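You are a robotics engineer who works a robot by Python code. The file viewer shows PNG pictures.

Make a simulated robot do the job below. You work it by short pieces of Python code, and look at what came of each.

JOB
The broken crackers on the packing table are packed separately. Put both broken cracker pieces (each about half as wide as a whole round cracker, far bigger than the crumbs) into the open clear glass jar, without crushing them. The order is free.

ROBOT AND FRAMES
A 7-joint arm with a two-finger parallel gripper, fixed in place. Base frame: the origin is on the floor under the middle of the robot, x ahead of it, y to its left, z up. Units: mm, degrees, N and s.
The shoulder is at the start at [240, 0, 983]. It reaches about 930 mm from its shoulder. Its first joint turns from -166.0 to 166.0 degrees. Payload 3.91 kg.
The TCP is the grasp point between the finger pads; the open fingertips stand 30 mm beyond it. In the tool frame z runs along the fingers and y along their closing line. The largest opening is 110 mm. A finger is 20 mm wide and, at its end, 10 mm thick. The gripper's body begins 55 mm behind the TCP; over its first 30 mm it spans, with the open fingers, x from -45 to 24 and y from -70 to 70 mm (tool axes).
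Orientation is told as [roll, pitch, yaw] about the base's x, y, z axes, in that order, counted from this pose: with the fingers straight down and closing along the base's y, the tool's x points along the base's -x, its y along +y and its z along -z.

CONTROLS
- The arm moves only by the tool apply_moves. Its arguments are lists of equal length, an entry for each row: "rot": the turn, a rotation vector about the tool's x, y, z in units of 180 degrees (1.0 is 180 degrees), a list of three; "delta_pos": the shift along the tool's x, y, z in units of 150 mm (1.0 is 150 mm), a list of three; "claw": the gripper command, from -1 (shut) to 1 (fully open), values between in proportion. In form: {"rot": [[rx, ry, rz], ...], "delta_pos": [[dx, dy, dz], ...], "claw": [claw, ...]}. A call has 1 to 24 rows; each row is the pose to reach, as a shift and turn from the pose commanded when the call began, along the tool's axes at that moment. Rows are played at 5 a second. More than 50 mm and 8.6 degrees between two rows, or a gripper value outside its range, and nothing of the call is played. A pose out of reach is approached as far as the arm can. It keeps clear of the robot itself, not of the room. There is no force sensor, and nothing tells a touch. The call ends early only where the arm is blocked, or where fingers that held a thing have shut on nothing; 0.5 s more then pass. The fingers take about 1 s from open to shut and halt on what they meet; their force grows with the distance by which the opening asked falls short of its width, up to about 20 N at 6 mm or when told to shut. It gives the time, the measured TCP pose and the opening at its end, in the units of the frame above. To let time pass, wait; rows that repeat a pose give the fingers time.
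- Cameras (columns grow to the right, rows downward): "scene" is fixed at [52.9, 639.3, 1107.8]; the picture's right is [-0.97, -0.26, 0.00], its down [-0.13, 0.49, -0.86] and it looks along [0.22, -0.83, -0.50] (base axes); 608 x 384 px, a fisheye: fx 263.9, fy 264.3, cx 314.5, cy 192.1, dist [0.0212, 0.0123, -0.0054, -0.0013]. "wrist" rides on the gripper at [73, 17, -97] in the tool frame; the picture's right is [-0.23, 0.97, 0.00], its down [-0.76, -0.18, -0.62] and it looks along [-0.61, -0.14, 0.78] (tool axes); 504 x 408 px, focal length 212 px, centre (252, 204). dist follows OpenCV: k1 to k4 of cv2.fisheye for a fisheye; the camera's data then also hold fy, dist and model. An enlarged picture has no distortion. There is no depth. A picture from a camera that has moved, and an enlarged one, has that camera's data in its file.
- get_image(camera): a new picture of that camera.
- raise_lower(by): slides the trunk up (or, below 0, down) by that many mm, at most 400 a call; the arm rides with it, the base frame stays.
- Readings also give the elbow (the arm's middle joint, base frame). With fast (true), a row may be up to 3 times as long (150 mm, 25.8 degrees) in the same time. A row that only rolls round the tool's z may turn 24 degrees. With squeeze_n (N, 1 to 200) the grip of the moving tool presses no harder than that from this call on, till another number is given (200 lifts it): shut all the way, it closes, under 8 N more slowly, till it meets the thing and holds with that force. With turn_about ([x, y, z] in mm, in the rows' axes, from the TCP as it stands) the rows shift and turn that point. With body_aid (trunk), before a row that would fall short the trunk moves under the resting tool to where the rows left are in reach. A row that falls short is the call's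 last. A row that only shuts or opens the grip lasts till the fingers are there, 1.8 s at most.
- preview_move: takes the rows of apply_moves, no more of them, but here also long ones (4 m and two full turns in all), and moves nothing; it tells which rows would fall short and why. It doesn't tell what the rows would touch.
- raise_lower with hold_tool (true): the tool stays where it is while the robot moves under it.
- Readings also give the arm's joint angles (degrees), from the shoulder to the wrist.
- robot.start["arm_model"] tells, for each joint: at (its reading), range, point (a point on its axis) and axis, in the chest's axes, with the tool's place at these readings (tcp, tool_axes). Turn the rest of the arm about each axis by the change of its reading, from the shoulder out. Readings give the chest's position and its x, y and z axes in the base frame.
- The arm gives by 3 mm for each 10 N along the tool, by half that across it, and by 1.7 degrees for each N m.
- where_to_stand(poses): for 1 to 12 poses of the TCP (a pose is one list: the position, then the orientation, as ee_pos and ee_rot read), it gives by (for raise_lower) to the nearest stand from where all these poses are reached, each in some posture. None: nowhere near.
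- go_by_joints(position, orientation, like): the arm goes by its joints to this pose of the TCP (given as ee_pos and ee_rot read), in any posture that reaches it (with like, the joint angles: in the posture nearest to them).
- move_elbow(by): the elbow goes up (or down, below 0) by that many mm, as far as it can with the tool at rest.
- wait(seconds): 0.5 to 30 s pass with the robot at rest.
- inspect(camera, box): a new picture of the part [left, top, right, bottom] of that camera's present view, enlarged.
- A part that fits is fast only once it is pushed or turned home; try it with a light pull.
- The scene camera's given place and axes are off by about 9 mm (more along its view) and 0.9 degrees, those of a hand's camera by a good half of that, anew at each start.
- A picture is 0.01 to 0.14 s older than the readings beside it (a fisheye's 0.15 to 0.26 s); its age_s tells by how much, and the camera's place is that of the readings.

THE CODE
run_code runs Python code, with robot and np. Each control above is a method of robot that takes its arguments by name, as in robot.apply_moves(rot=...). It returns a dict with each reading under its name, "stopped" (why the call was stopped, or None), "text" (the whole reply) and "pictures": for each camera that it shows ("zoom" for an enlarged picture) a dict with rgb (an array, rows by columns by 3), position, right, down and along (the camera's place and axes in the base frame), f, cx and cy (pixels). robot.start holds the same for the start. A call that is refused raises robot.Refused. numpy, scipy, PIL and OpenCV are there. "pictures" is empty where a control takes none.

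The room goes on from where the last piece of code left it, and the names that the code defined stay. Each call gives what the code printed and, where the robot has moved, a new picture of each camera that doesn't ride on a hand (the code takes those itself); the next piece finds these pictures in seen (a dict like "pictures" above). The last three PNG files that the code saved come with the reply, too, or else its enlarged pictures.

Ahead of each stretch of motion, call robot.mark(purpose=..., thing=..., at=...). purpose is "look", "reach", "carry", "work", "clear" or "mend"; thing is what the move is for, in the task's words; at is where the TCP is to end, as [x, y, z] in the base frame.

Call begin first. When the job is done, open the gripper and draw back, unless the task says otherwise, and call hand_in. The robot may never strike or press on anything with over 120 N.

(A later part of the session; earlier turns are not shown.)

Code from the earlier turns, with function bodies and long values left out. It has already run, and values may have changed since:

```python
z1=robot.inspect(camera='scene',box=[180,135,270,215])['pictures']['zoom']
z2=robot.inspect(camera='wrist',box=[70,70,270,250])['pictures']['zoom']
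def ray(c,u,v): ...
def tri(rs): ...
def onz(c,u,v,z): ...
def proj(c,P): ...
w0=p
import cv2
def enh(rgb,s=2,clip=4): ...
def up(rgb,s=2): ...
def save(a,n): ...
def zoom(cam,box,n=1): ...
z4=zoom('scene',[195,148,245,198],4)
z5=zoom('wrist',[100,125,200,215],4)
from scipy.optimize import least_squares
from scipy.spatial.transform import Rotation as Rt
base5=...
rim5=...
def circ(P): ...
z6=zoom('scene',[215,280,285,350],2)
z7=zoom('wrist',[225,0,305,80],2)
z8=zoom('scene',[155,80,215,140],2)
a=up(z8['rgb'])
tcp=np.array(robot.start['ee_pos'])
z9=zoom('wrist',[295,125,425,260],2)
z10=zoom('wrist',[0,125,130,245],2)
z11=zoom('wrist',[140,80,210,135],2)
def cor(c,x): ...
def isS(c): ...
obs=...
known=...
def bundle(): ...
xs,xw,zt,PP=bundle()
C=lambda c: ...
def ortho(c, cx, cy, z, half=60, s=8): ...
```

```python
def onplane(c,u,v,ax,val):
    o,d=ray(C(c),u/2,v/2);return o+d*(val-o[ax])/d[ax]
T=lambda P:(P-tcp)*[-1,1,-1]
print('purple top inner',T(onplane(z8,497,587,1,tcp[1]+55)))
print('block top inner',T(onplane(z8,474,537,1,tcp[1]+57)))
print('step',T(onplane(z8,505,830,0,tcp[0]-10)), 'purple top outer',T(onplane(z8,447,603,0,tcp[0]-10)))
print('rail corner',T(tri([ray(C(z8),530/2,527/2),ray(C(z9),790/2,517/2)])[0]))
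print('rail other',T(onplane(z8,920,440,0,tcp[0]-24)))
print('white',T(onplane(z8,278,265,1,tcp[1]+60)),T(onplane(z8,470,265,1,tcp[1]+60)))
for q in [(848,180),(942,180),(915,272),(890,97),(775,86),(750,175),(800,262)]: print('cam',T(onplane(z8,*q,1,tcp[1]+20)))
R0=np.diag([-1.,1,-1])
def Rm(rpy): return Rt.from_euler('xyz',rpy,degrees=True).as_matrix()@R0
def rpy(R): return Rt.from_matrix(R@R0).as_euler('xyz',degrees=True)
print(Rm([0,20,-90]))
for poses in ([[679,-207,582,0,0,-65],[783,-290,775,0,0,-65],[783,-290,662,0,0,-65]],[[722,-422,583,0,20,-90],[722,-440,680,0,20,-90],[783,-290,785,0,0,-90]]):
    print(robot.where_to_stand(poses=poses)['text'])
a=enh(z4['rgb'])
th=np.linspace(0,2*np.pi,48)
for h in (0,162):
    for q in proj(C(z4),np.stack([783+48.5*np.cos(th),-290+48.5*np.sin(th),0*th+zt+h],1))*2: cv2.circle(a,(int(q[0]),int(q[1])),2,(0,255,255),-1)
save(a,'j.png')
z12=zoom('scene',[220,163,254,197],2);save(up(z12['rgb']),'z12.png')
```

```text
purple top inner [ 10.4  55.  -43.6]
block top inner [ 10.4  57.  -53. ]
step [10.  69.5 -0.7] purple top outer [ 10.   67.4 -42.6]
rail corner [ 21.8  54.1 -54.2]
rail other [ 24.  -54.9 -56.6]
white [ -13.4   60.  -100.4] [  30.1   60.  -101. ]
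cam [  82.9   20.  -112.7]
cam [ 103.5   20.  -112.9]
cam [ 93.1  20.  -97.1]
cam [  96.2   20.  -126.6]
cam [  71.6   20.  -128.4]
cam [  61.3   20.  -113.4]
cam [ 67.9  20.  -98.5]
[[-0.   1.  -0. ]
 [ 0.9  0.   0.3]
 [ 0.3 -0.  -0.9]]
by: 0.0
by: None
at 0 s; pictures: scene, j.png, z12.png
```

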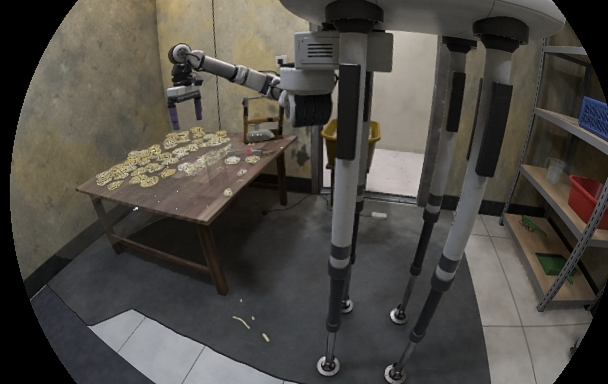

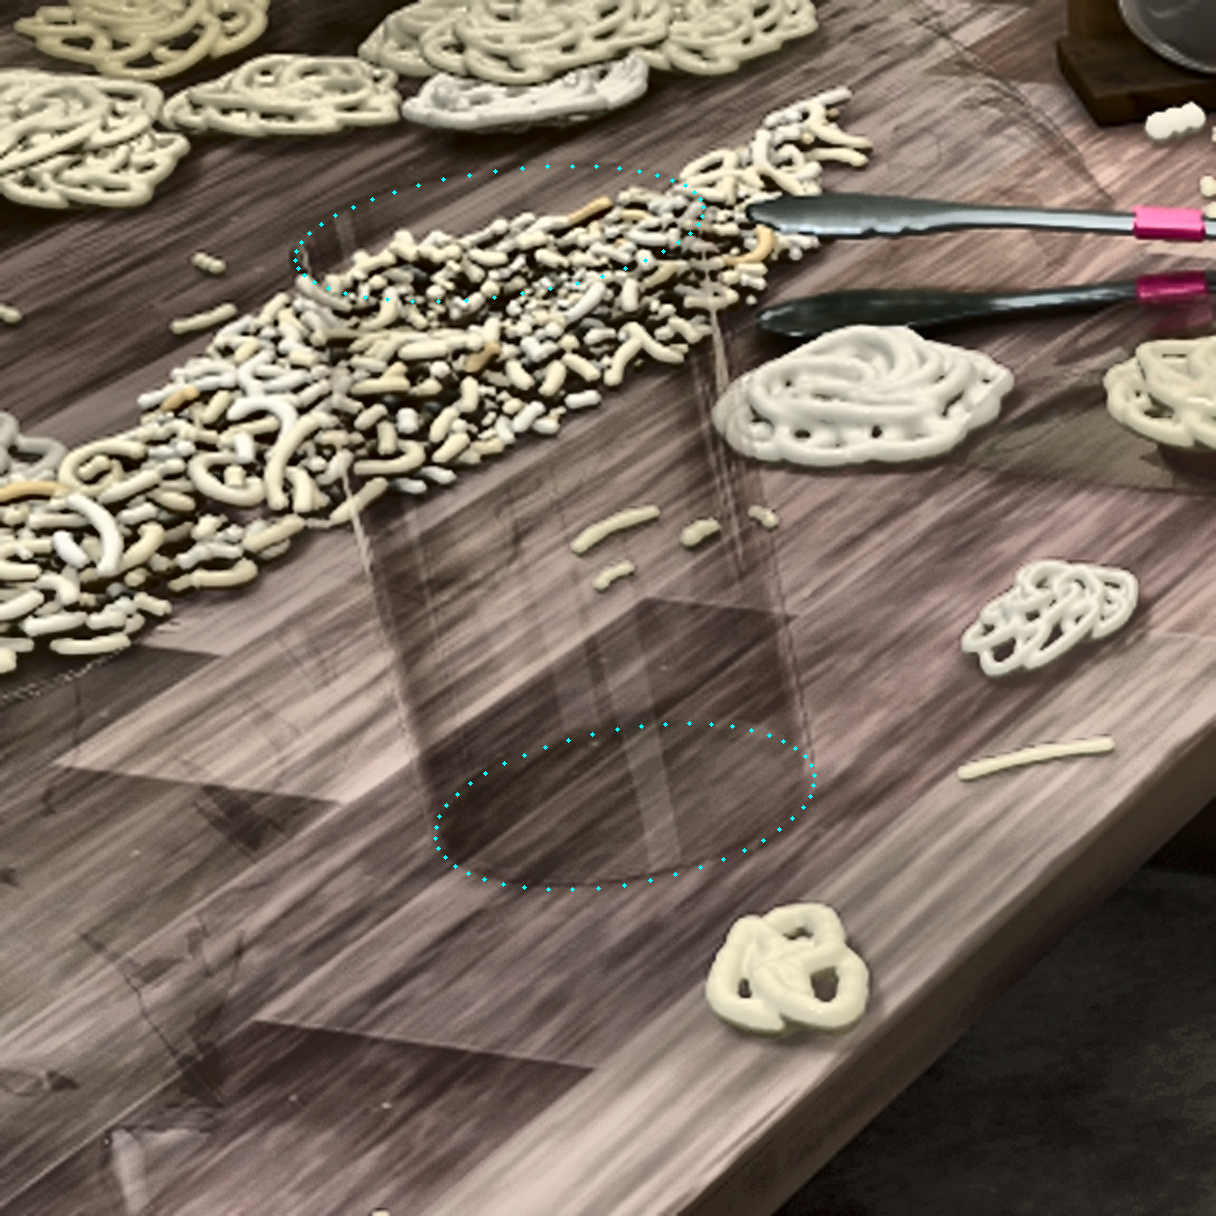

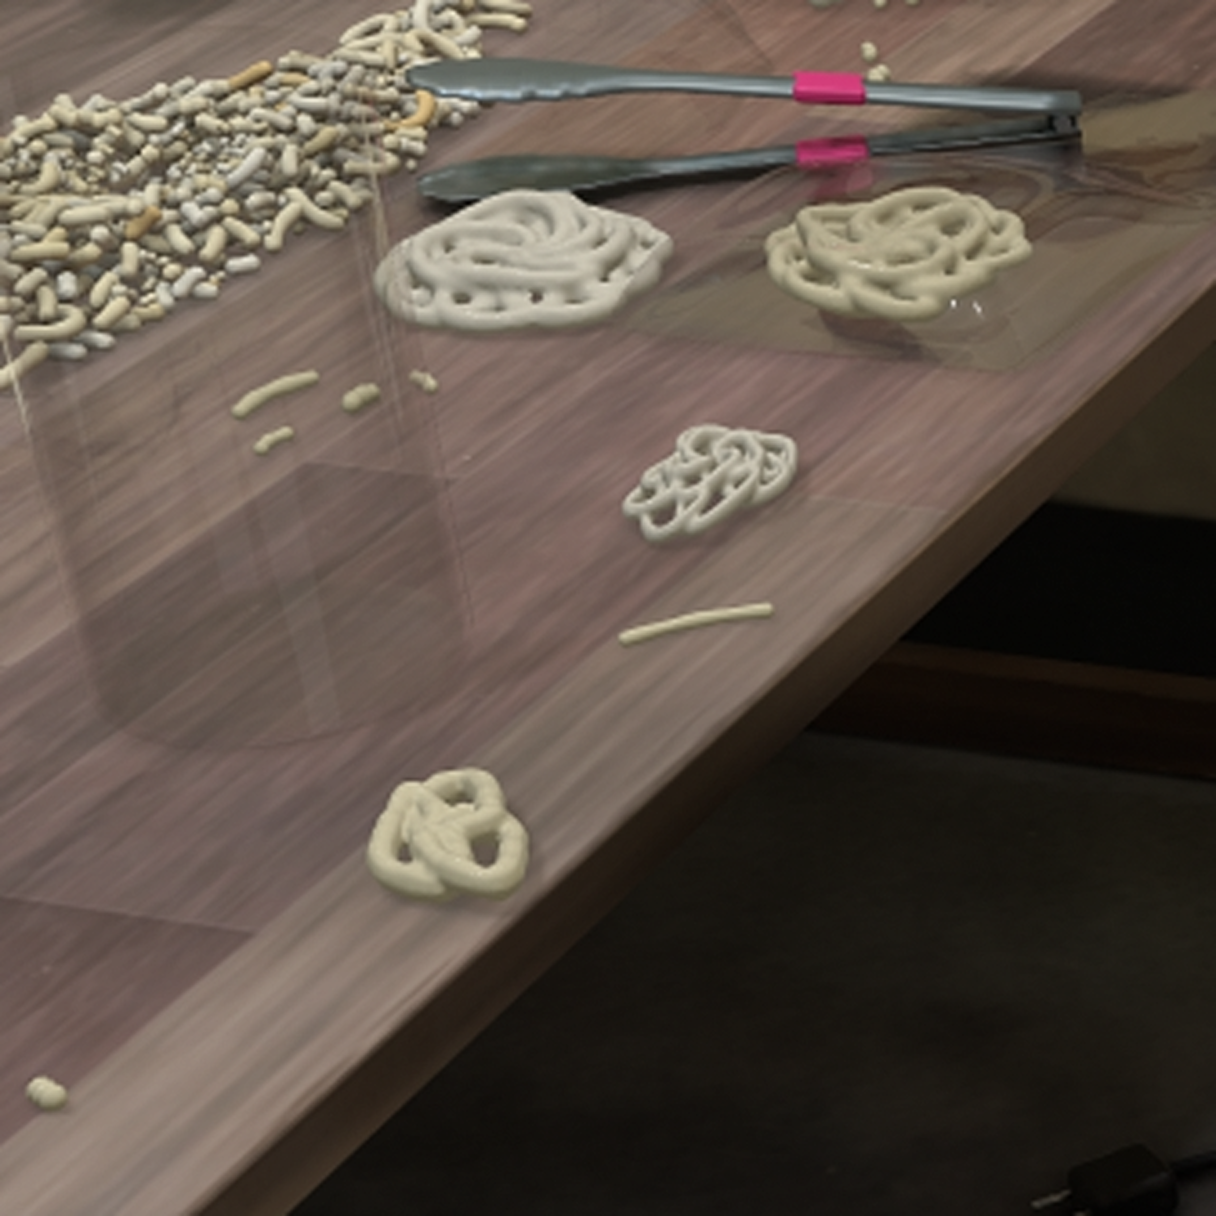

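```python
def box(x,y,z,n=9):
    g=np.meshgrid(np.linspace(*x,n),np.linspace(*y,2*n),np.linspace(*z,n));return np.stack([q.ravel() for q in g],1)
Bc=np.array([[-0.23,0.97,0],[-0.76,-0.18,-0.62],[-0.61,-0.14,0.78]])
camP=box((-17,17),(-17,17),(-34,0))@Bc+[73,17,-97]
def hand(w): return {'body':box((-45,26),(-70,70),(-115,-55)),'neck':box((-42,42),(-42,42),(-200,-115)),'cam':camP,'fing':np.vstack([box((-12,12),(w/2,w/2+16),(-55,30)),box((-12,12),(-w/2-16,-w/2),(-55,30))])}
J=np.array([783,-290.]);rimz=711.5
def clear(pos,r,w=60):
    out={}
    for k,H in hand(w).items():
        P=H@Rm(r).T+pos
        dr=np.hypot(*(P[:,:2]-J).T)-48.5;dz=P[:,2]-rimz
        out[k]=round(float(np.where((dr>0)&(dz>0),np.hypot(dr,dz),np.maximum(dr,dz)).min()))
    return out
print('yellow',clear([679,-207,582],[0,0,-63]))
for r in ([0,0,-90],[0,0,-75],[0,10,-90],[0,10,-80],[0,12,-85],[0,15,-90],[0,15,-85],[0,18,-88],[0,20,-90],[-5,12,-85],[5,12,-85],[0,0,90]):
    R=Rm(r);pos=np.array([722,-413,553])-30*R[:,2]
    print(r,pos,clear(pos,r),robot.where_to_stand(poses=[[*pos.tolist(),*r]])['text'])
```

```text
yellow {'body': 28, 'neck': 32, 'cam': 131, 'fing': 61}
[0, 0, -90] [ 722. -413.  583.] {'body': 49, 'neck': 35, 'cam': -18, 'fing': 64} by: -200.0
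[0, 0, -75] [ 722. -413.  583.] {'body': 31, 'neck': 30, 'cam': 1, 'fing': 53} by: -200.0
[0, 10, -90] [ 722.  -418.2  582.5] {'body': 64, 'neck': 60, 'cam': 2, 'fing': 64} by: -200.0
[0, 10, -80] [ 722.9 -418.1  582.5] {'body': 52, 'neck': 54, 'cam': 4, 'fing': 56} by: -200.0
[0, 12, -85] [ 722.5 -419.2  582.3] {'body': 61, 'neck': 62, 'cam': 7, 'fing': 60} by: -200.0
[0, 15, -90] [ 722.  -420.8  582. ] {'body': 71, 'neck': 73, 'cam': 17, 'fing': 64} by: -200.0
[0, 15, -85] [ 722.7 -420.7  582. ] {'body': 66, 'neck': 69, 'cam': 16, 'fing': 60} by: -200.0
[0, 18, -88] [ 722.3 -422.3  581.5] {'body': 74, 'neck': 79, 'cam': 25, 'fing': 63} by: -200.0
[0, 20, -90] [ 722.  -423.3  581.2] {'body': 79, 'neck': 86, 'cam': 31, 'fing': 64} by: None
[-5, 12, -85] [ 725.1 -419.   582.2] {'body': 60, 'neck': 58, 'cam': 0, 'fing': 59} by: -200.0
[5, 12, -85] [ 719.9 -419.4  582.2] {'body': 63, 'neck': 66, 'cam': 16, 'fing': 61} by: -200.0
[0, 0, 90] [ 722. -413.  583.] {'body': 30, 'neck': 35, 'cam': 147, 'fing': 64} by: -200.0
at 0 s; pictures: scene
```

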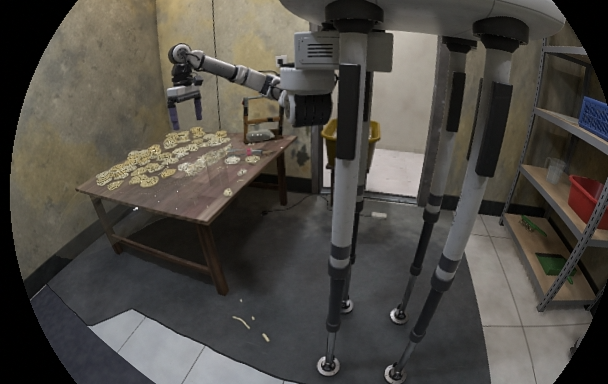

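```python
poses=[[679,-207,582,0,0,-63],[679,-207,775,0,0,-63],[783,-290,775,0,0,-70],[783,-290,662,0,0,-70],[722.3,-422.3,583,0,18,-88],[722,-430,680,0,18,-88],[740,-380,790,0,8,-88],[783,-290,785,0,0,-90]]
print(robot.where_to_stand(poses=poses)['text'])
def outline(c,cx,cy,z,half=45,s=6,thr=135):
    n=int(2*half*s);g=(np.arange(n)-n/2)/s
    P=np.stack([cx-g[:,None]+0*g[None,:],cy-g[None,:]+0*g[:,None],np.full((n,n),z)],-1)
    m=proj(C(c),P).astype(np.float32)-0.5
    a=cv2.remap(c['rgb'],m[...,0],m[...,1],cv2.INTER_CUBIC).astype(int)
    M=((a[...,1]-a[...,0]>-6)&(a[...,1]>thr)).astype(np.uint8)
    M=cv2.morphologyEx(M,cv2.MORPH_OPEN,np.ones((7,7),np.uint8))
    cs,_=cv2.findContours(M,cv2.RETR_EXTERNAL,cv2.CHAIN_APPROX_NONE);k=max(cs,key=cv2.contourArea)[:,0]
    mo=cv2.moments(cv2.convexHull(k));cen=P[int(mo['m01']/mo['m00']),int(mo['m10']/mo['m00']),:2]
    return P[k[:,1],k[:,0],:2],cen
def widths(O,cen,angs):
    for an in angs:
        d=np.array([np.cos(np.radians(an)),np.sin(np.radians(an))]);t=np.array([-d[1],d[0]])
        a=(O-cen)@d;b=(O-cen)@t
        hi=b[a>a.max()-.5];lo=b[a<a.min()+.5]
        print(an,'w %.1f mid %.1f len %.1f..%.1f hi %.0f..%.0f lo %.0f..%.0f'%(np.ptp(a),(a.max()+a.min())/2,b.min(),b.max(),hi.min(),hi.max(),lo.min(),lo.max()))
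O,cen=outline(z11,679,-207,zt+8);print(cen);widths(O,cen,range(10,65,5))
O,cen=outline(z10,722,-413,zt+7);print(cen);widths(O,cen,range(-15,35,5))
```

```text
by: None
[ 680.2 -206.7]
10 w 44.4 mid -2.2 len -31.5..25.9 hi -17..-9 lo 15..21
15 w 41.6 mid -2.0 len -32.0..27.6 hi -17..4 lo 17..22
20 w 39.8 mid -1.2 len -32.4..29.1 hi -6..10 lo 17..23
25 w 38.6 mid -0.0 len -32.5..30.4 hi 2..9 lo 11..24
30 w 37.5 mid 1.0 len -32.6..31.4 hi 2..8 lo 2..23
35 w 37.4 mid 1.6 len -32.4..32.3 hi 2..7 lo 1..8
40 w 37.4 mid 1.9 len -32.0..32.9 hi 1..8 lo 1..8
45 w 37.2 mid 2.2 len -31.6..33.4 hi -0..8 lo -24..8
50 w 39.3 mid 1.6 len -31.1..33.6 hi -1..7 lo -23..-16
55 w 41.3 mid 0.9 len -30.3..33.6 hi -0..6 lo -22..-16
60 w 43.2 mid 0.1 len -29.3..33.4 hi -1..6 lo -23..-16
[ 723.  -413.3]
-15 w 47.4 mid 1.1 len -31.6..34.2 hi -23..-17 lo -6..2
-10 w 45.8 mid 0.2 len -32.0..34.7 hi -25..-18 lo -5..3
-5 w 44.0 mid -0.8 len -32.2..35.1 hi -25..-17 lo -5..3
0 w 42.0 mid -1.8 len -32.3..35.2 hi -26..-16 lo -4..3
5 w 42.4 mid -1.7 len -32.4..35.2 hi 12..18 lo -3..4
10 w 43.7 mid -1.0 len -32.8..34.9 hi 11..18 lo -2..4
15 w 44.9 mid -0.4 len -33.5..34.4 hi 10..18 lo -2..5
20 w 45.9 mid 0.3 len -33.9..33.8 hi 10..17 lo -2..5
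25 w 47.0 mid 1.0 len -34.1..32.9 hi 9..16 lo -17..6
30 w 49.1 mid 1.0 len -34.1..31.8 hi 8..14 lo -19..-6
at 0 s; pictures: scene
```

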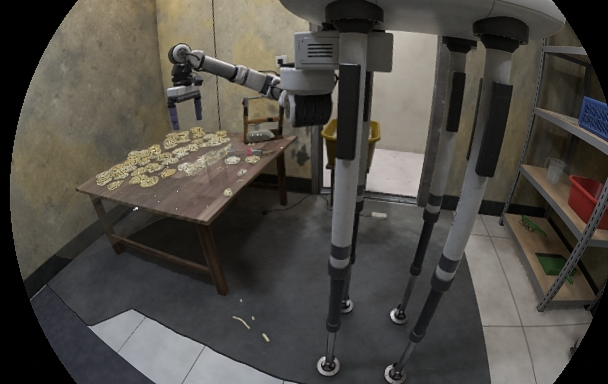

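```python
am=robot.start['arm_model'];q0=np.array(am['at']);rg=np.array(am['range']);AP=np.array(am['point']);AX=np.array(am['axis']);AX/=np.linalg.norm(AX,axis=1)[:,None]
ch0=np.array(robot.start['chest position'])
def fk(q,dz=0):
    R=np.eye(3);t=np.zeros(3);pts=[]
    for i in range(7):
        pts.append(R@AP[i]+t+ch0+[0,0,dz])
        Ri=Rt.from_rotvec(AX[i]*np.radians(q[i]-q0[i])).as_matrix()
        t=t+R@(AP[i]-Ri@AP[i]);R=R@Ri
    return R@am['tcp']+t+ch0+[0,0,dz],R@np.array(am['tool_axes']).T,np.array(pts)
def ik(pose,dz,qi=q0):
    def r(q):
        p_,R,_=fk(q,dz);return np.r_[p_-pose[:3],300*Rt.from_matrix(R@Rm(pose[3:]).T).as_rotvec(),.004*(q-qi)]
    s=least_squares(r,np.clip(qi,rg[:,0]+.1,rg[:,1]-.1),bounds=(rg[:,0],rg[:,1]));return s.x,np.linalg.norm(s.fun[:6])
for dz in (0,-100,-200):
    q=q0;print(dz)
    for ps in poses:
        q,e=ik(np.array(ps),dz,q);print(' ',ps,round(e,1),q,fk(q,dz)[2][3])
for ps in poses: print(ps,robot.where_to_stand(poses=[ps])['text'])
cmdP=tcp.copy();cmdR=Rm([0,0,0])
def rows(L,claws):
    return dict(rot=[(Rt.from_matrix(cmdR.T@R).as_rotvec()/np.pi).tolist() for P,R in L],delta_pos=[(cmdR.T@(np.asarray(P)-cmdP)/150).tolist() for P,R in L],claw=[float(c) for c in claws])
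print(robot.preview_move(**rows([(ps[:3],Rm(ps[3:])) for ps in poses],[1]*len(poses)))['text'])
```

```text
0
  [679, -207, 582, 0, 0, -63] 0.0 [  79.5   62.7  -96.3   98.6 -117.9   88.4  -96.1] [ 332.3 -306.4  813.6]
  [679, -207, 775, 0, 0, -63] 0.0 [  77.5   76.2  -79.9  106.9 -100.6  103.5  -90.1] [ 349.8 -335.2  902.4]
  [783, -290, 775, 0, 0, -70] 0.0 [  64.5   80.9  -78.2   74.5 -102.    98.7 -101.8] [ 424.9 -306.9  932.6]
  [783, -290, 662, 0, 0, -70] 0.0 [  64.2   72.8  -84.3   71.2 -108.1   89.8 -103.8] [ 421.6 -295.4  879.5]
  [722.3, -422.3, 583, 0, 18, -88] 0.0 [  59.1   69.4  -75.4   27.8  -97.4   88.6 -125.4] [ 443.9 -274.2  863.8]
  [722, -430, 680, 0, 18, -88] 0.0 [  65.3   74.8  -74.1   40.7  -95.9   97.  -117.7] [ 417.  -303.8  897.4]
  [740, -380, 790, 0, 8, -88] 0.0 [ 69.9  80.8 -73.2  64.5 -97.8 102.2 -98.7] [ 394.3 -323.6  934.6]
  [783, -290, 785, 0, 0, -90] 0.0 [  64.1   80.4  -76.    74.5 -103.2  100.7  -82. ] [ 426.5 -305.6  930.9]
-100
  [679, -207, 582, 0, 0, -63] 0.0 [  79.1   68.4  -87.5  104.9 -110.4   97.7  -93. ] [ 338.1 -322.5  751.2]
  [679, -207, 775, 0, 0, -63] 0.0 [ 74.7  83.3 -70.1 104.8 -91.6 110.9 -88.3] [ 366.7 -337.5  852.5]
  [783, -290, 775, 0, 0, -70] 0.0 [  62.8   88.5  -72.5   72.2  -97.   106.2 -101.8] [ 434.7 -304.8  883.7]
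  [783, -290, 662, 0, 0, -70] 0.0 [  64.5   79.8  -78.7   74.5 -103.    98.  -102. ] [ 424.1 -306.   825. ]
  [722.3, -422.3, 583, 0, 18, -88] 0.0 [  66.4   74.4  -74.    44.   -96.    97.4 -115.5] [ 410.7 -306.6  794.7]
  [722, -430, 680, 0, 18, -88] 0.0 [  66.9   81.6  -71.    45.4  -92.8  104.8 -112.9] [ 410.7 -316.2  840.9]
  [740, -380, 790, 0, 8, -88] 0.0 [ 68.   89.1 -69.   61.1 -93.  109.2 -98.2] [ 405.6 -321.5  889.2]
  [783, -290, 785, 0, 0, -90] 0.0 [ 62.4  89.  -71.5  71.7 -97.  107.2 -82. ] [ 436.5 -303.6  887.4]
-200
  [679, -207, 582, 0, 0, -63] 0.0 [  77.    75.1  -77.9  106.9 -101.2  105.5  -90.2] [ 352.2 -333.1  697.1]
  [679, -207, 775, 0, 0, -63] 0.0 [ 72.5  94.1 -64.   98.3 -81.5 115.  -88.3] [ 378.  -331.8  823.2]
  [783, -290, 775, 0, 0, -70] 0.0 [  60.    98.8  -70.5   64.5  -90.2  111.3 -104. ] [ 445.8 -289.8  849.1]
  [783, -290, 662, 0, 0, -70] 0.0 [  63.6   89.2  -75.6   72.8  -95.1  103.5 -101.5] [ 430.9 -307.2  786.2]
  [722.3, -422.3, 583, 0, 18, -88] 0.0 [  68.1   82.3  -73.3   48.2  -90.1  104.  -111. ] [ 405.  -319.6  744. ]
  [722, -430, 680, 0, 18, -88] 0.0 [  65.4   90.8  -70.4   42.   -87.2  111.1 -111.9] [ 419.8 -313.4  799. ]
  [740, -380, 790, 0, 8, -88] 0.0 [  64.2   99.9  -68.5   51.1  -87.3  114.6 -100.9] [ 423.1 -302.9  856.6]
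  [783, -290, 785, 0, 0, -90] 0.0 [ 59.6  99.9 -70.4  63.4 -89.7 111.9 -84.4] [ 447.2 -287.2  855.7]
[679, -207, 582, 0, 0, -63] by: 0.0
[679, -207, 775, 0, 0, -63] by: 0.0
[783, -290, 775, 0, 0, -70] by: 0.0
[783, -290, 662, 0, 0, -70] by: -100.0
[722.3, -422.3, 583, 0, 18, -88] by: -200.0
[722, -430, 680, 0, 18, -88] by: None
[740, -380, 790, 0, 8, -88] by: 0.0
[783, -290, 785, 0, 0, -90] by: 0.0
every row is in reach
at 0 s; pictures: scene
```

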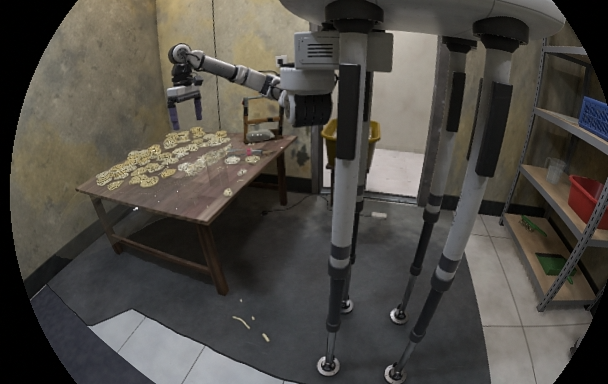

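```python
from scipy.spatial.transform import Slerp
from math import comb
cl=lambda w:2*w/110-1
cmdC=1.0
def path(ctrl,r,n,c1=None,rspan=(0,1),cspan=(0,.8)):
    Pn=np.array([cmdP]+list(ctrl),float);k=len(Pn)-1
    u=np.linspace(0,1,400);B=sum(comb(k,i)*(u**i*(1-u)**(k-i))[:,None]*Pn[i] for i in range(k+1))
    s=np.r_[0,np.cumsum(np.linalg.norm(np.diff(B,axis=0),axis=1))];s/=s[-1]
    t=np.arange(1,n+1)/n;e=.4*t+.6*(3*t**2-2*t**3)
    sl=Slerp([0,1],Rt.from_matrix([cmdR,Rm(r)]))
    f=lambda x,sp:float(np.clip((x-sp[0])/(sp[1]-sp[0]),0,1))
    L=[(np.array([np.interp(x,s,B[:,j]) for j in range(3)]),sl(f(x,rspan)).as_matrix()) for x in e]
    c1=cmdC if c1 is None else c1
    return L,[cmdC+(c1-cmdC)*f(x,cspan) for x in e]
def minclear(L,w=60):
    cs=[clear(P,rpy(R),w) for P,R in L];return {k:min(c[k] for c in cs) for k in cs[0]}
def go(L,cs,**kw):
    global cmdP,cmdR,cmdC
    r=robot.apply_moves(**rows(L,cs),**kw)
    cmdP,cmdR=np.array(L[-1][0],float),L[-1][1];cmdC=cs[-1]
    print('aim',cmdP,rpy(cmdR));print(r['text']);return r
robot.mark(purpose='reach',thing='yellow broken cracker piece',at=[681,-205,640])
r=robot.raise_lower(by=-100);print(r['text'])
cmdP=np.array(r['ee_pos'],float);cmdR=Rm(r['ee_rot'])
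L,cs=path([[678,-190,760],[681,-205,640]],[0,0,-55],11,cl(60),rspan=(0,.9))
print(minclear(L));assert min(minclear(L).values())>20
r=go(L,cs)
w1=robot.get_image(camera='wrist')['pictures']['wrist'];save(up(w1['rgb']),'w1.png')
```

```text
clock: 1.8
ee_pos: [666.7, -28.0, 845.9]
ee_rot: [0.0, 0.0, 0.1]
grip_width: 109.8
joint angles: [57.0, 89.0, -63.6, 112.7, -80.1, 114.6, -122.4]
elbow: [462.4, -284.8, 897.1]
trunk travel left (down, up): [-398.0, 284.0]
chest position: [139.5, 0.0, 886.1]
chest axes: [[1.0, 0.0, 0.0], [0.0, 1.0, 0.0], [0.0, 0.0, 1.0]]
{'body': 35, 'neck': 58, 'cam': 141, 'fing': 68}
aim [ 681. -205.  640.] [  0.   0. -55.]
clock: 4.3
ee_pos: [679.3, -207.0, 640.6]
ee_rot: [-0.2, 0.2, -55.2]
grip_width: 61.0
joint angles: [78.0, 90.2, -95.7, 106.2, -91.3, 84.7, -96.5]
elbow: [349.1, -346.3, 881.1]
joints allow a turn about the tool's z of: [270.0, -70.0]
trunk travel left (down, up): [-398.0, 284.0]
chest position: [140.5, -1.4, 883.4]
chest axes: [[1.0, 0.0, 0.0], [0.0, 1.0, 0.0], [0.0, 0.0, 1.0]]
at 4 s; pictures: scene, w1.png
```

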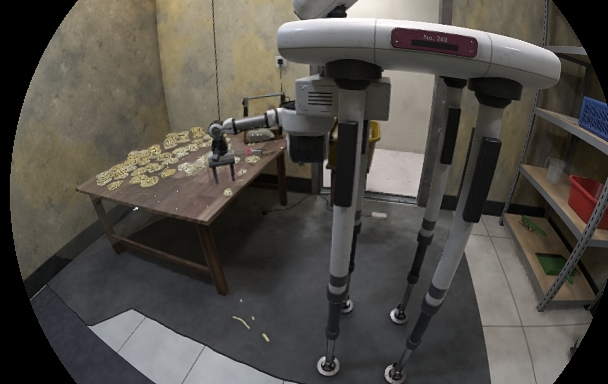

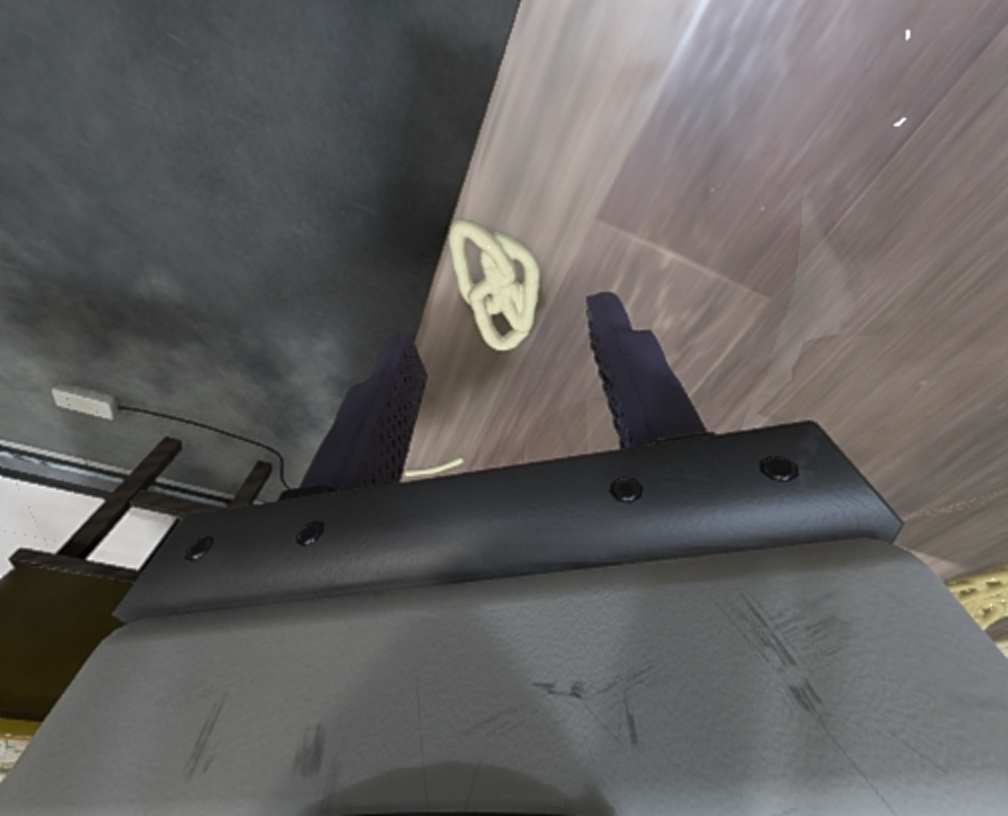

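```python
r1=r
z13=zoom('wrist',[185,100,335,245],2);save(up(z13['rgb']),'z13.png')
z14=zoom('scene',[200,152,250,202],2);a=up(z14['rgb'])
for sy in (-1,1):
    for sx in (-10,10):
        q=proj(C(z14),np.array(r1['ee_pos'])+Rm(r1['ee_rot'])@[sx,sy*30.5,30])*2;print(sx,sy,q);cv2.circle(a,(int(q[0]),int(q[1])),2,(255,0,0),-1)
        print('  w',proj(C(z13),np.array(r1['ee_pos'])+Rm(r1['ee_rot'])@[sx,sy*30.5,30])*2)
save(a,'z14.png')
for n in ('plank','s1'):print(n,proj(C(z13),PP[n])*2)
save(np.hstack([ortho(z11,680,-205,zt+8,50,6),ortho(z13,680,-205,zt+8,50,6)]),'o.png')
```

```text
-10 -1 [786.3 665.5]
  w [221.1 503.6]
10 -1 [792.4 699.9]
  w [165.7 373.6]
-10 1 [525.5 706.5]
  w [677.4 416.9]
10 1 [527.6 742.1]
  w [658.4 271.2]
plank [718.3  27.3]
s1 [336.4 723.8]
at 4 s; pictures: z13.png, z14.png, o.png
```

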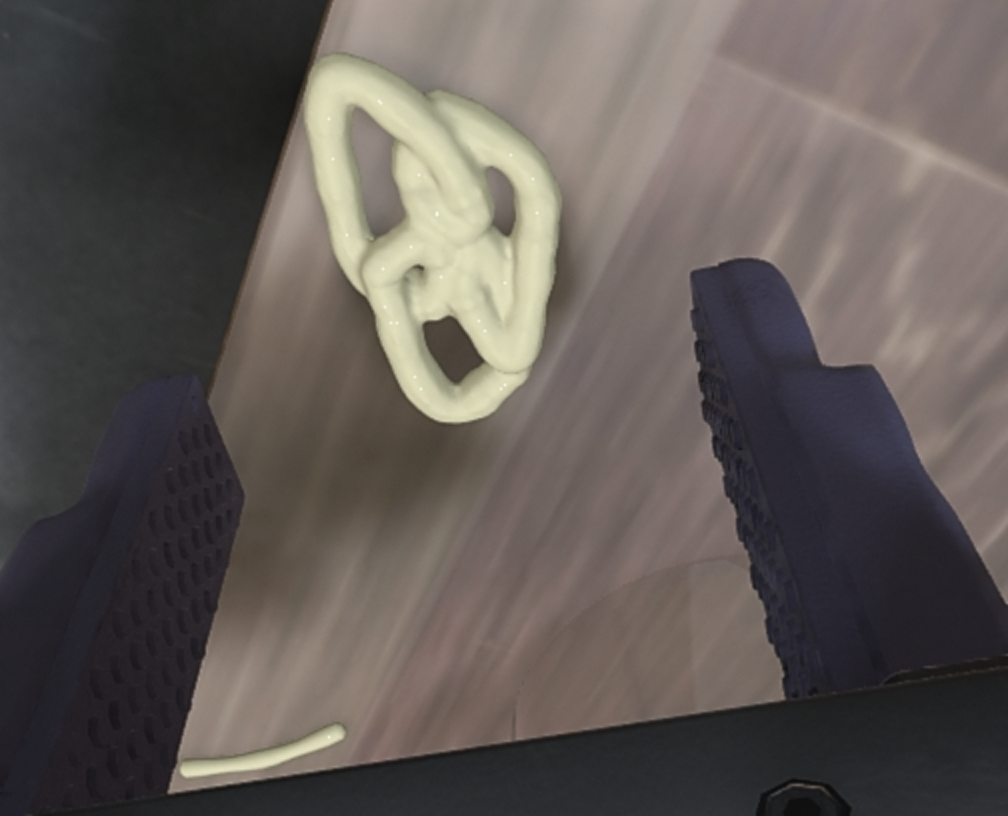

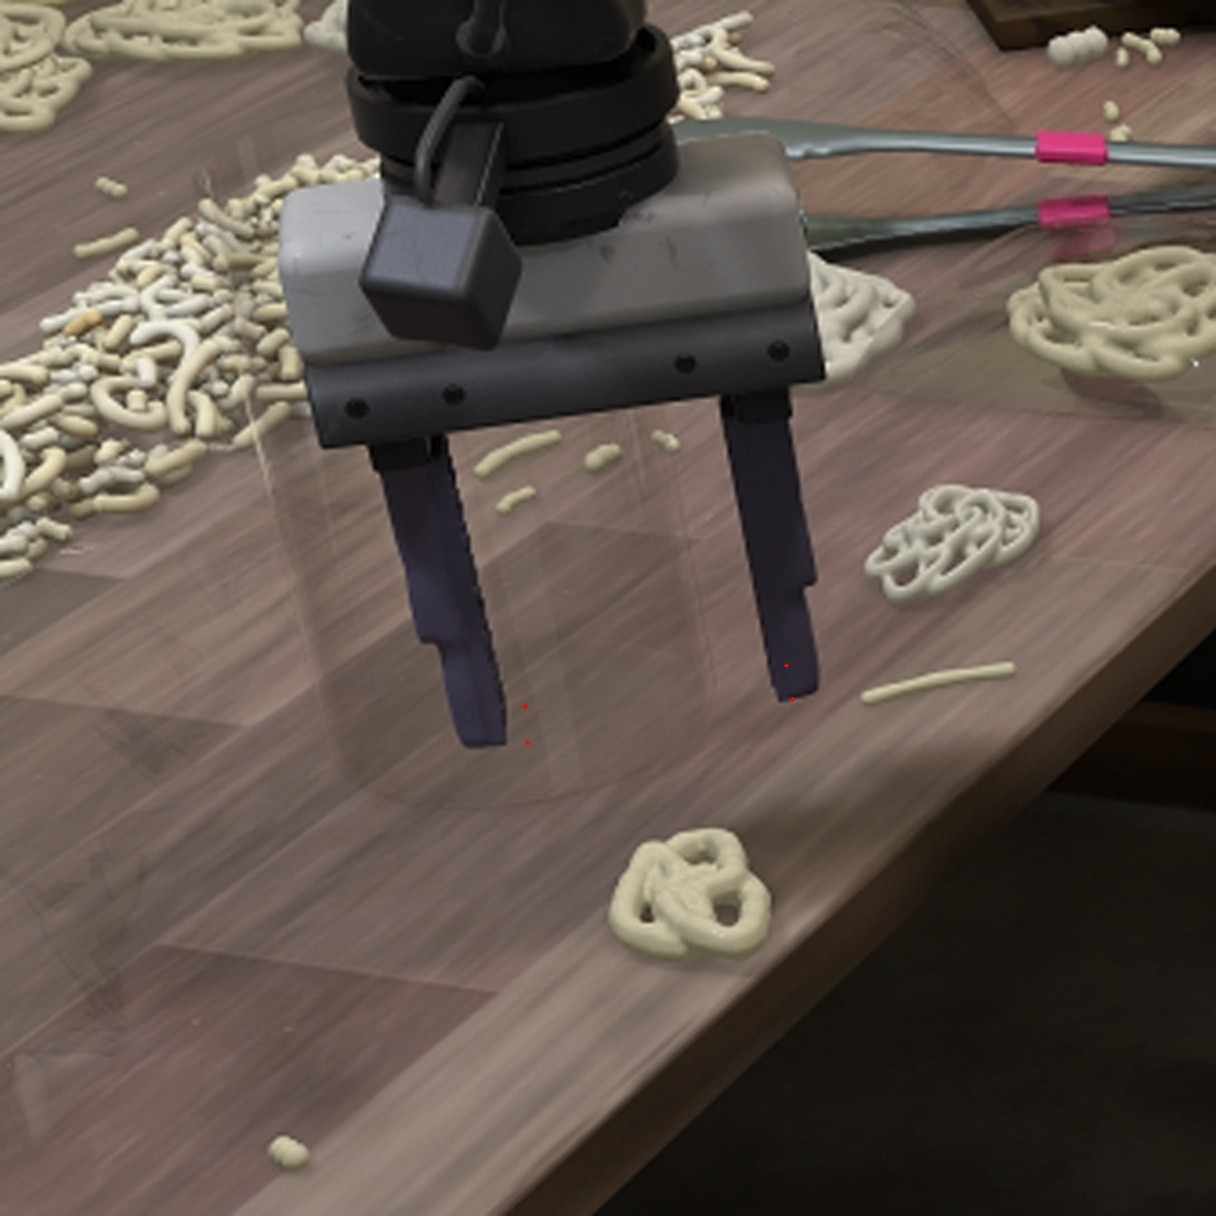

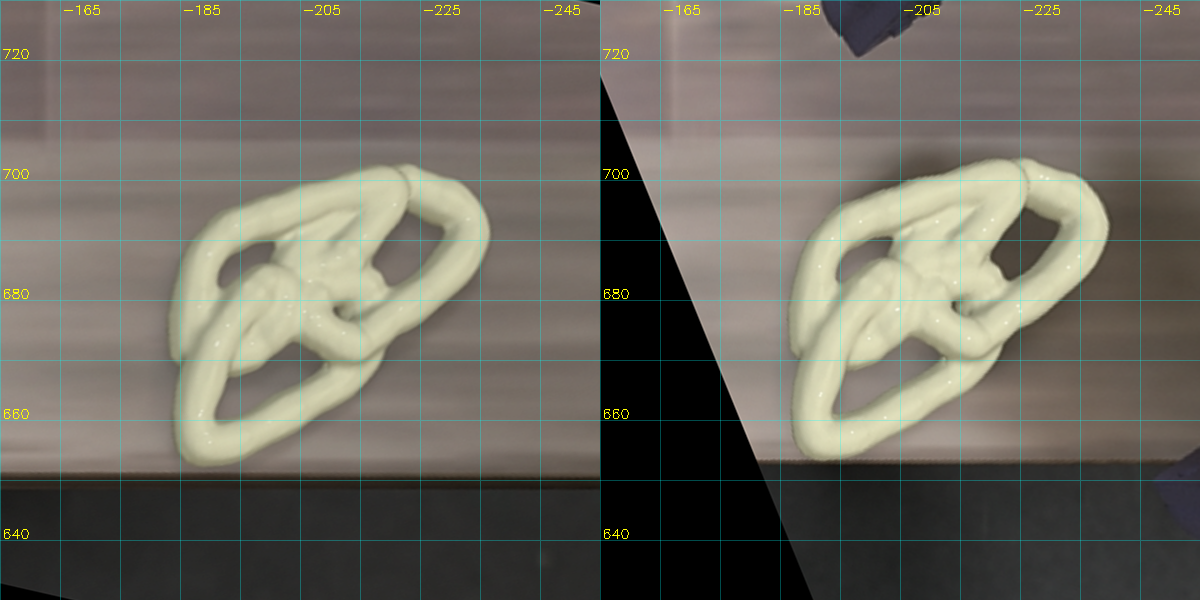

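```python
g=robot.get_image(camera='wrist');print(g['text'],g.keys())
def toolpose(c):
    B0=np.stack([w0['right'],w0['down'],w0['along']],1);B=np.stack([c['right'],c['down'],c['along']],1)
    Rs=Rm(robot.start['ee_rot']);R=Rt.from_matrix(B@B0.T@Rs).as_matrix()
    return c['position']-R@(Rs.T@(w0['position']-tcp)),R
for c in (w1,z13,g['pictures']['wrist']):
    P,R=toolpose(c);print(P,rpy(R))
```

```text
taken dict_keys(['stopped', 'text', 'taken', 'pictures'])
[ 682.9 -205.8  639.7] [ -0.3   0.2 -55.1]
[ 682.9 -205.8  639.7] [ -0.3   0.2 -55.1]
[ 682.9 -205.8  639.7] [ -0.3   0.2 -55.1]
at 4 s; pictures: none, as the robot has not moved
```

```python
P1,R1=toolpose(z13)
known+= [(P1+R1@[10,-30.5,30],z13,197,376),(P1+R1@[-10,-30.5,30],z13,244,495),(P1+R1@[10,30.5,30],z13,692,272),(P1+R1@[10,30.5,30],z14,507,744),(P1+R1@[10,-30.5,30],z14,779,701)]
obs['plank'][2].append((z13,716,54));obs['s1'][2].append((z13,337,733));obs['s2'][2].append((z13,189,770))
obs['hole']=('n',0,[(z11,455,432),(z13,417,274)])
xs,xw,zt,PP=bundle();print(PP)
print(circ(np.array([onz(C(z5),*q,zt) for q in base5])))
for h in (158,162,166): print(h,circ(np.array([onz(C(z5),*q,zt+h) for q in rim5])))
b13=np.array([onz(C(z13),u/2,v/2,zt) for u,v in [(519,700),(535,650),(580,605),(640,575),(700,561),(745,560)]]);print(np.hypot(*(b13[:,:2]-J).T))
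O,cen=outline(z13,679,-207,zt+8);print(cen);widths(O,cen,range(25,50,5))
save(np.hstack([ortho(z11,680,-205,zt+8,50,6),ortho(z13,680,-205,zt+8,50,6)]),'o.png')
```

```text
scene [1.31, 2.11, 6.33, 1.11, -0.42, 0.33] wrist [1.96, 2.55, -4.94, -0.08, -0.18, -0.67] zt 548.3934792559601 +- 1.1337868303141119 cost 13.203564263197958 1.9071127944406505
{'crumb': array([710. , -87.3, 551.6]), 's1': array([ 702.4, -328.5,  550.5]), 's2': array([ 674. , -354.2,  550.4]), 'c1': array([ 852.4, -469.8,  550.8]), 'c2': array([ 864.1, -453.2,  551.4]), 'c3': array([ 872.6, -420.5,  550.9]), 'corner': array([652.4,  -0.3, 548.5]), 'plank': array([ 709.3, -167.8,  548.3]), 'plank2': array([ 857.2, -414.2,  548.2]), 'wc': array([ 903.6, -831.7,  553.4]), 'f1': array([643.6, -58.2,   6.2]), 'f2': array([536.2,  22.3,   7.4]), 'f3': array([631.1,  49.7,   6.4]), 'f4': array([531.3,  80.9,   7.6]), 'hole': array([ 678.3, -212.9,  561.7])}
(array([ 784.7, -292.5,   48.8]), np.float64(1.222986889606517))
158 (array([ 786.5, -296.7,   49.1]), np.float64(1.299085373071108))
162 (array([ 784.2, -293.3,   48.6]), np.float64(1.2838585140958756))
166 (array([ 781.9, -290. ,   48. ]), np.float64(1.2686316551305126))
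[48.2 48.6 47.6 46.1 44.7 43.5]
[ 681.  -210.2]
25 w 38.9 mid 0.1 len -32.6..30.6 hi 4..9 lo 13..24
30 w 37.8 mid 1.2 len -32.7..31.7 hi 3..8 lo 3..23
35 w 37.5 mid 1.8 len -32.5..32.6 hi 3..7 lo 1..15
40 w 37.4 mid 2.2 len -32.2..33.2 hi 1..7 lo 0..8
45 w 37.6 mid 2.4 len -31.8..33.7 hi -0..7 lo -24..7
at 4 s; pictures: o.png
```

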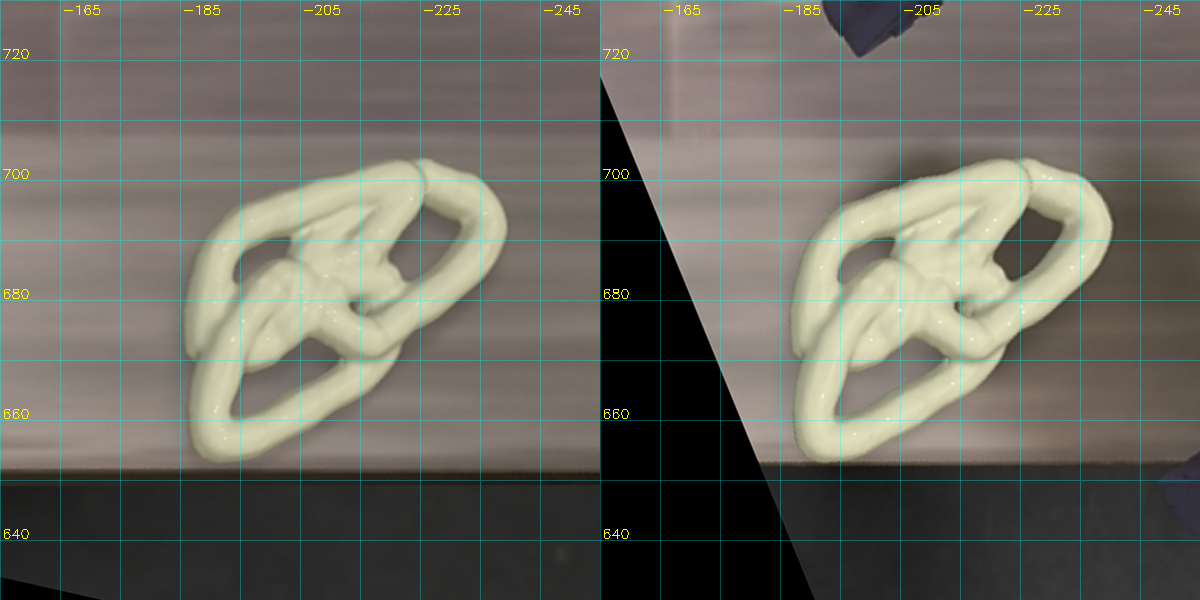

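```python
J=np.array([784,-292.5]);rimz=710.5
robot.mark(purpose='reach',thing='yellow broken cracker piece',at=[680,-206,582])
L,cs=path([[680,-206,582]],[0,0,-55],5)
L.append(L[-1]);cs.append(-1)
r=go(L,cs,squeeze_n=3)
z15=zoom('wrist',[175,95,335,245],1);save(up(z15['rgb']),'z15.png');P,R=toolpose(z15);print(P,rpy(R))
z16=zoom('scene',[205,165,250,210],1);save(up(z16['rgb']),'z16.png')
```

```text
aim [ 680. -206.  582.] [  0.   0. -55.]
clock: 7.6
ee_pos: [680.9, -208.3, 583.8]
ee_rot: [0.1, 0.0, -55.2]
grip_width: 39.5
joint angles: [77.7, 86.4, -101.1, 104.8, -96.4, 80.2, -96.8]
elbow: [350.1, -342.3, 853.4]
joints allow a turn about the tool's z of: [280.0, -70.0]
trunk travel left (down, up): [-398.0, 284.0]
chest position: [140.5, -1.4, 883.4]
chest axes: [[1.0, 0.0, 0.0], [0.0, 1.0, 0.0], [0.0, 0.0, 1.0]]
[ 680.8 -207.7  582.5] [ -0.    0.  -54.9]
at 8 s; pictures: scene, z15.png, z16.png
```

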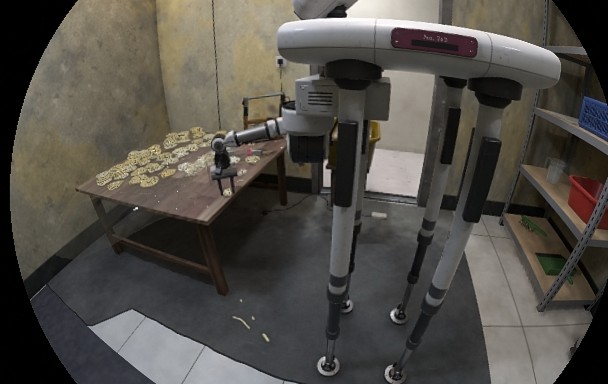

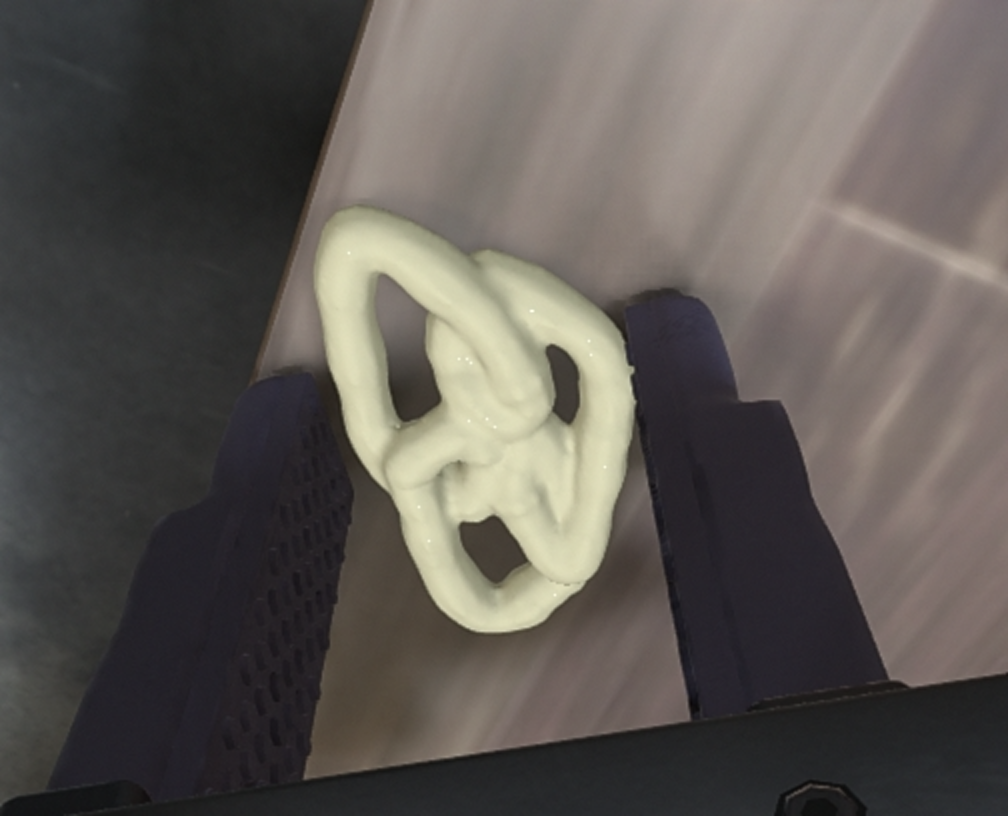

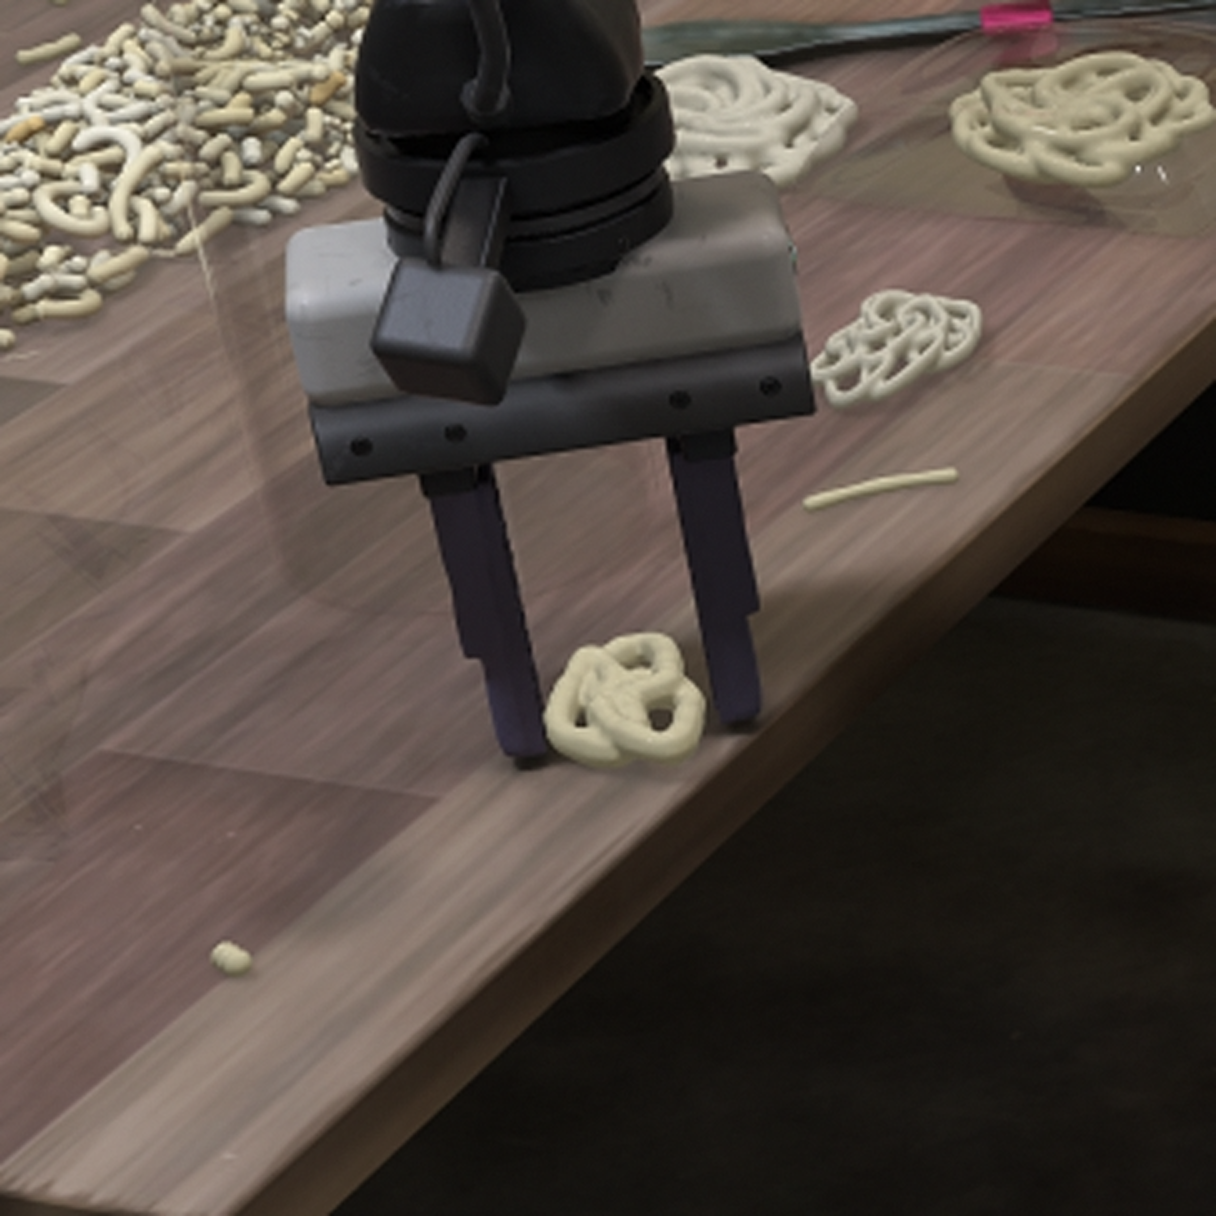

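```python
z15=zoom('wrist',[175,95,335,245],1);save(up(z15['rgb']),'z15.png');P,R=toolpose(z15);print(P,rpy(R))
z16=zoom('scene',[205,165,250,210],1);save(up(z16['rgb'])[500:900,400:900],'z16.png')
```

```text
[ 680.8 -207.7  582.5] [ -0.    0.  -54.9]
at 8 s; pictures: z15.png, z16.png
```

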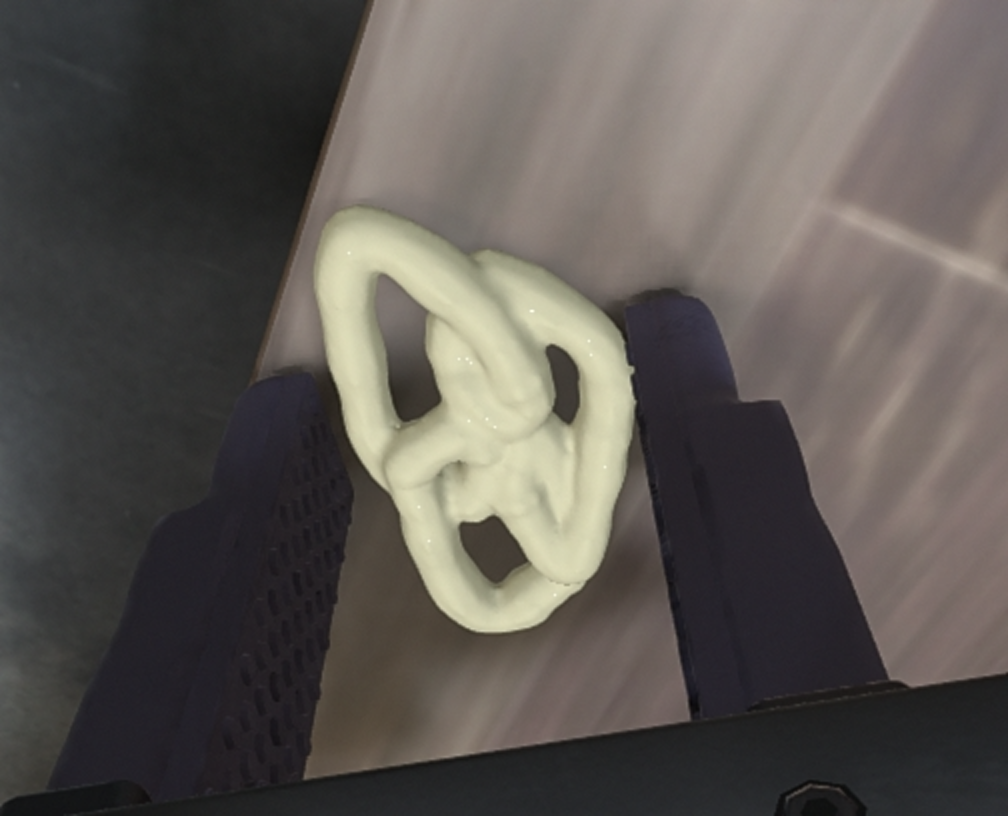

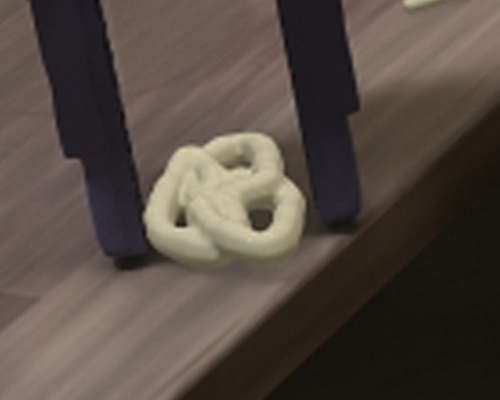

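```python
_h=hand
def hand(w):
    d=_h(w);d['piece']=box((-36,36),(-21,21),(10,35));return d
robot.mark(purpose='carry',thing='yellow broken cracker piece',at=[783,-292,765])
L,cs=path([[680,-206,760],[680,-206,800],[745,-260,795],[783,-292,765]],[0,0,-55],13)
print(minclear(L,40));assert min(minclear(L,40).values())>15
r=go(L,cs)
w2=robot.get_image(camera='wrist')['pictures']['wrist'];P,R=toolpose(w2);print(P,rpy(R))
z17=zoom('wrist',[140,40,370,250],3);save(enh(z17['rgb']),'z17.png')
z18=zoom('scene',[180,130,240,190],2);save(up(z18['rgb']),'z18.png')
```

```text
{'body': 37, 'neck': 40, 'cam': 138, 'fing': 24, 'piece': 20}
aim [ 783. -292.  765.] [  0.   0. -55.]
clock: 10.7
ee_pos: [782.0, -295.0, 765.4]
ee_rot: [0.1, 0.0, -55.2]
grip_width: 39.1
joint angles: [65.0, 98.1, -87.6, 72.3, -83.1, 94.7, -117.1]
elbow: [423.0, -307.6, 939.5]
joints allow a turn about the tool's z of: [290.0, -50.0]
trunk travel left (down, up): [-398.0, 284.0]
chest position: [139.7, 0.4, 884.8]
chest axes: [[1.0, 0.0, 0.0001], [0.0, 1.0, 0.0], [-0.0001, 0.0, 1.0]]
[ 782.6 -293.7  765.7] [ -0.1   0.1 -55. ]
at 11 s; pictures: scene, z17.png, z18.png
```

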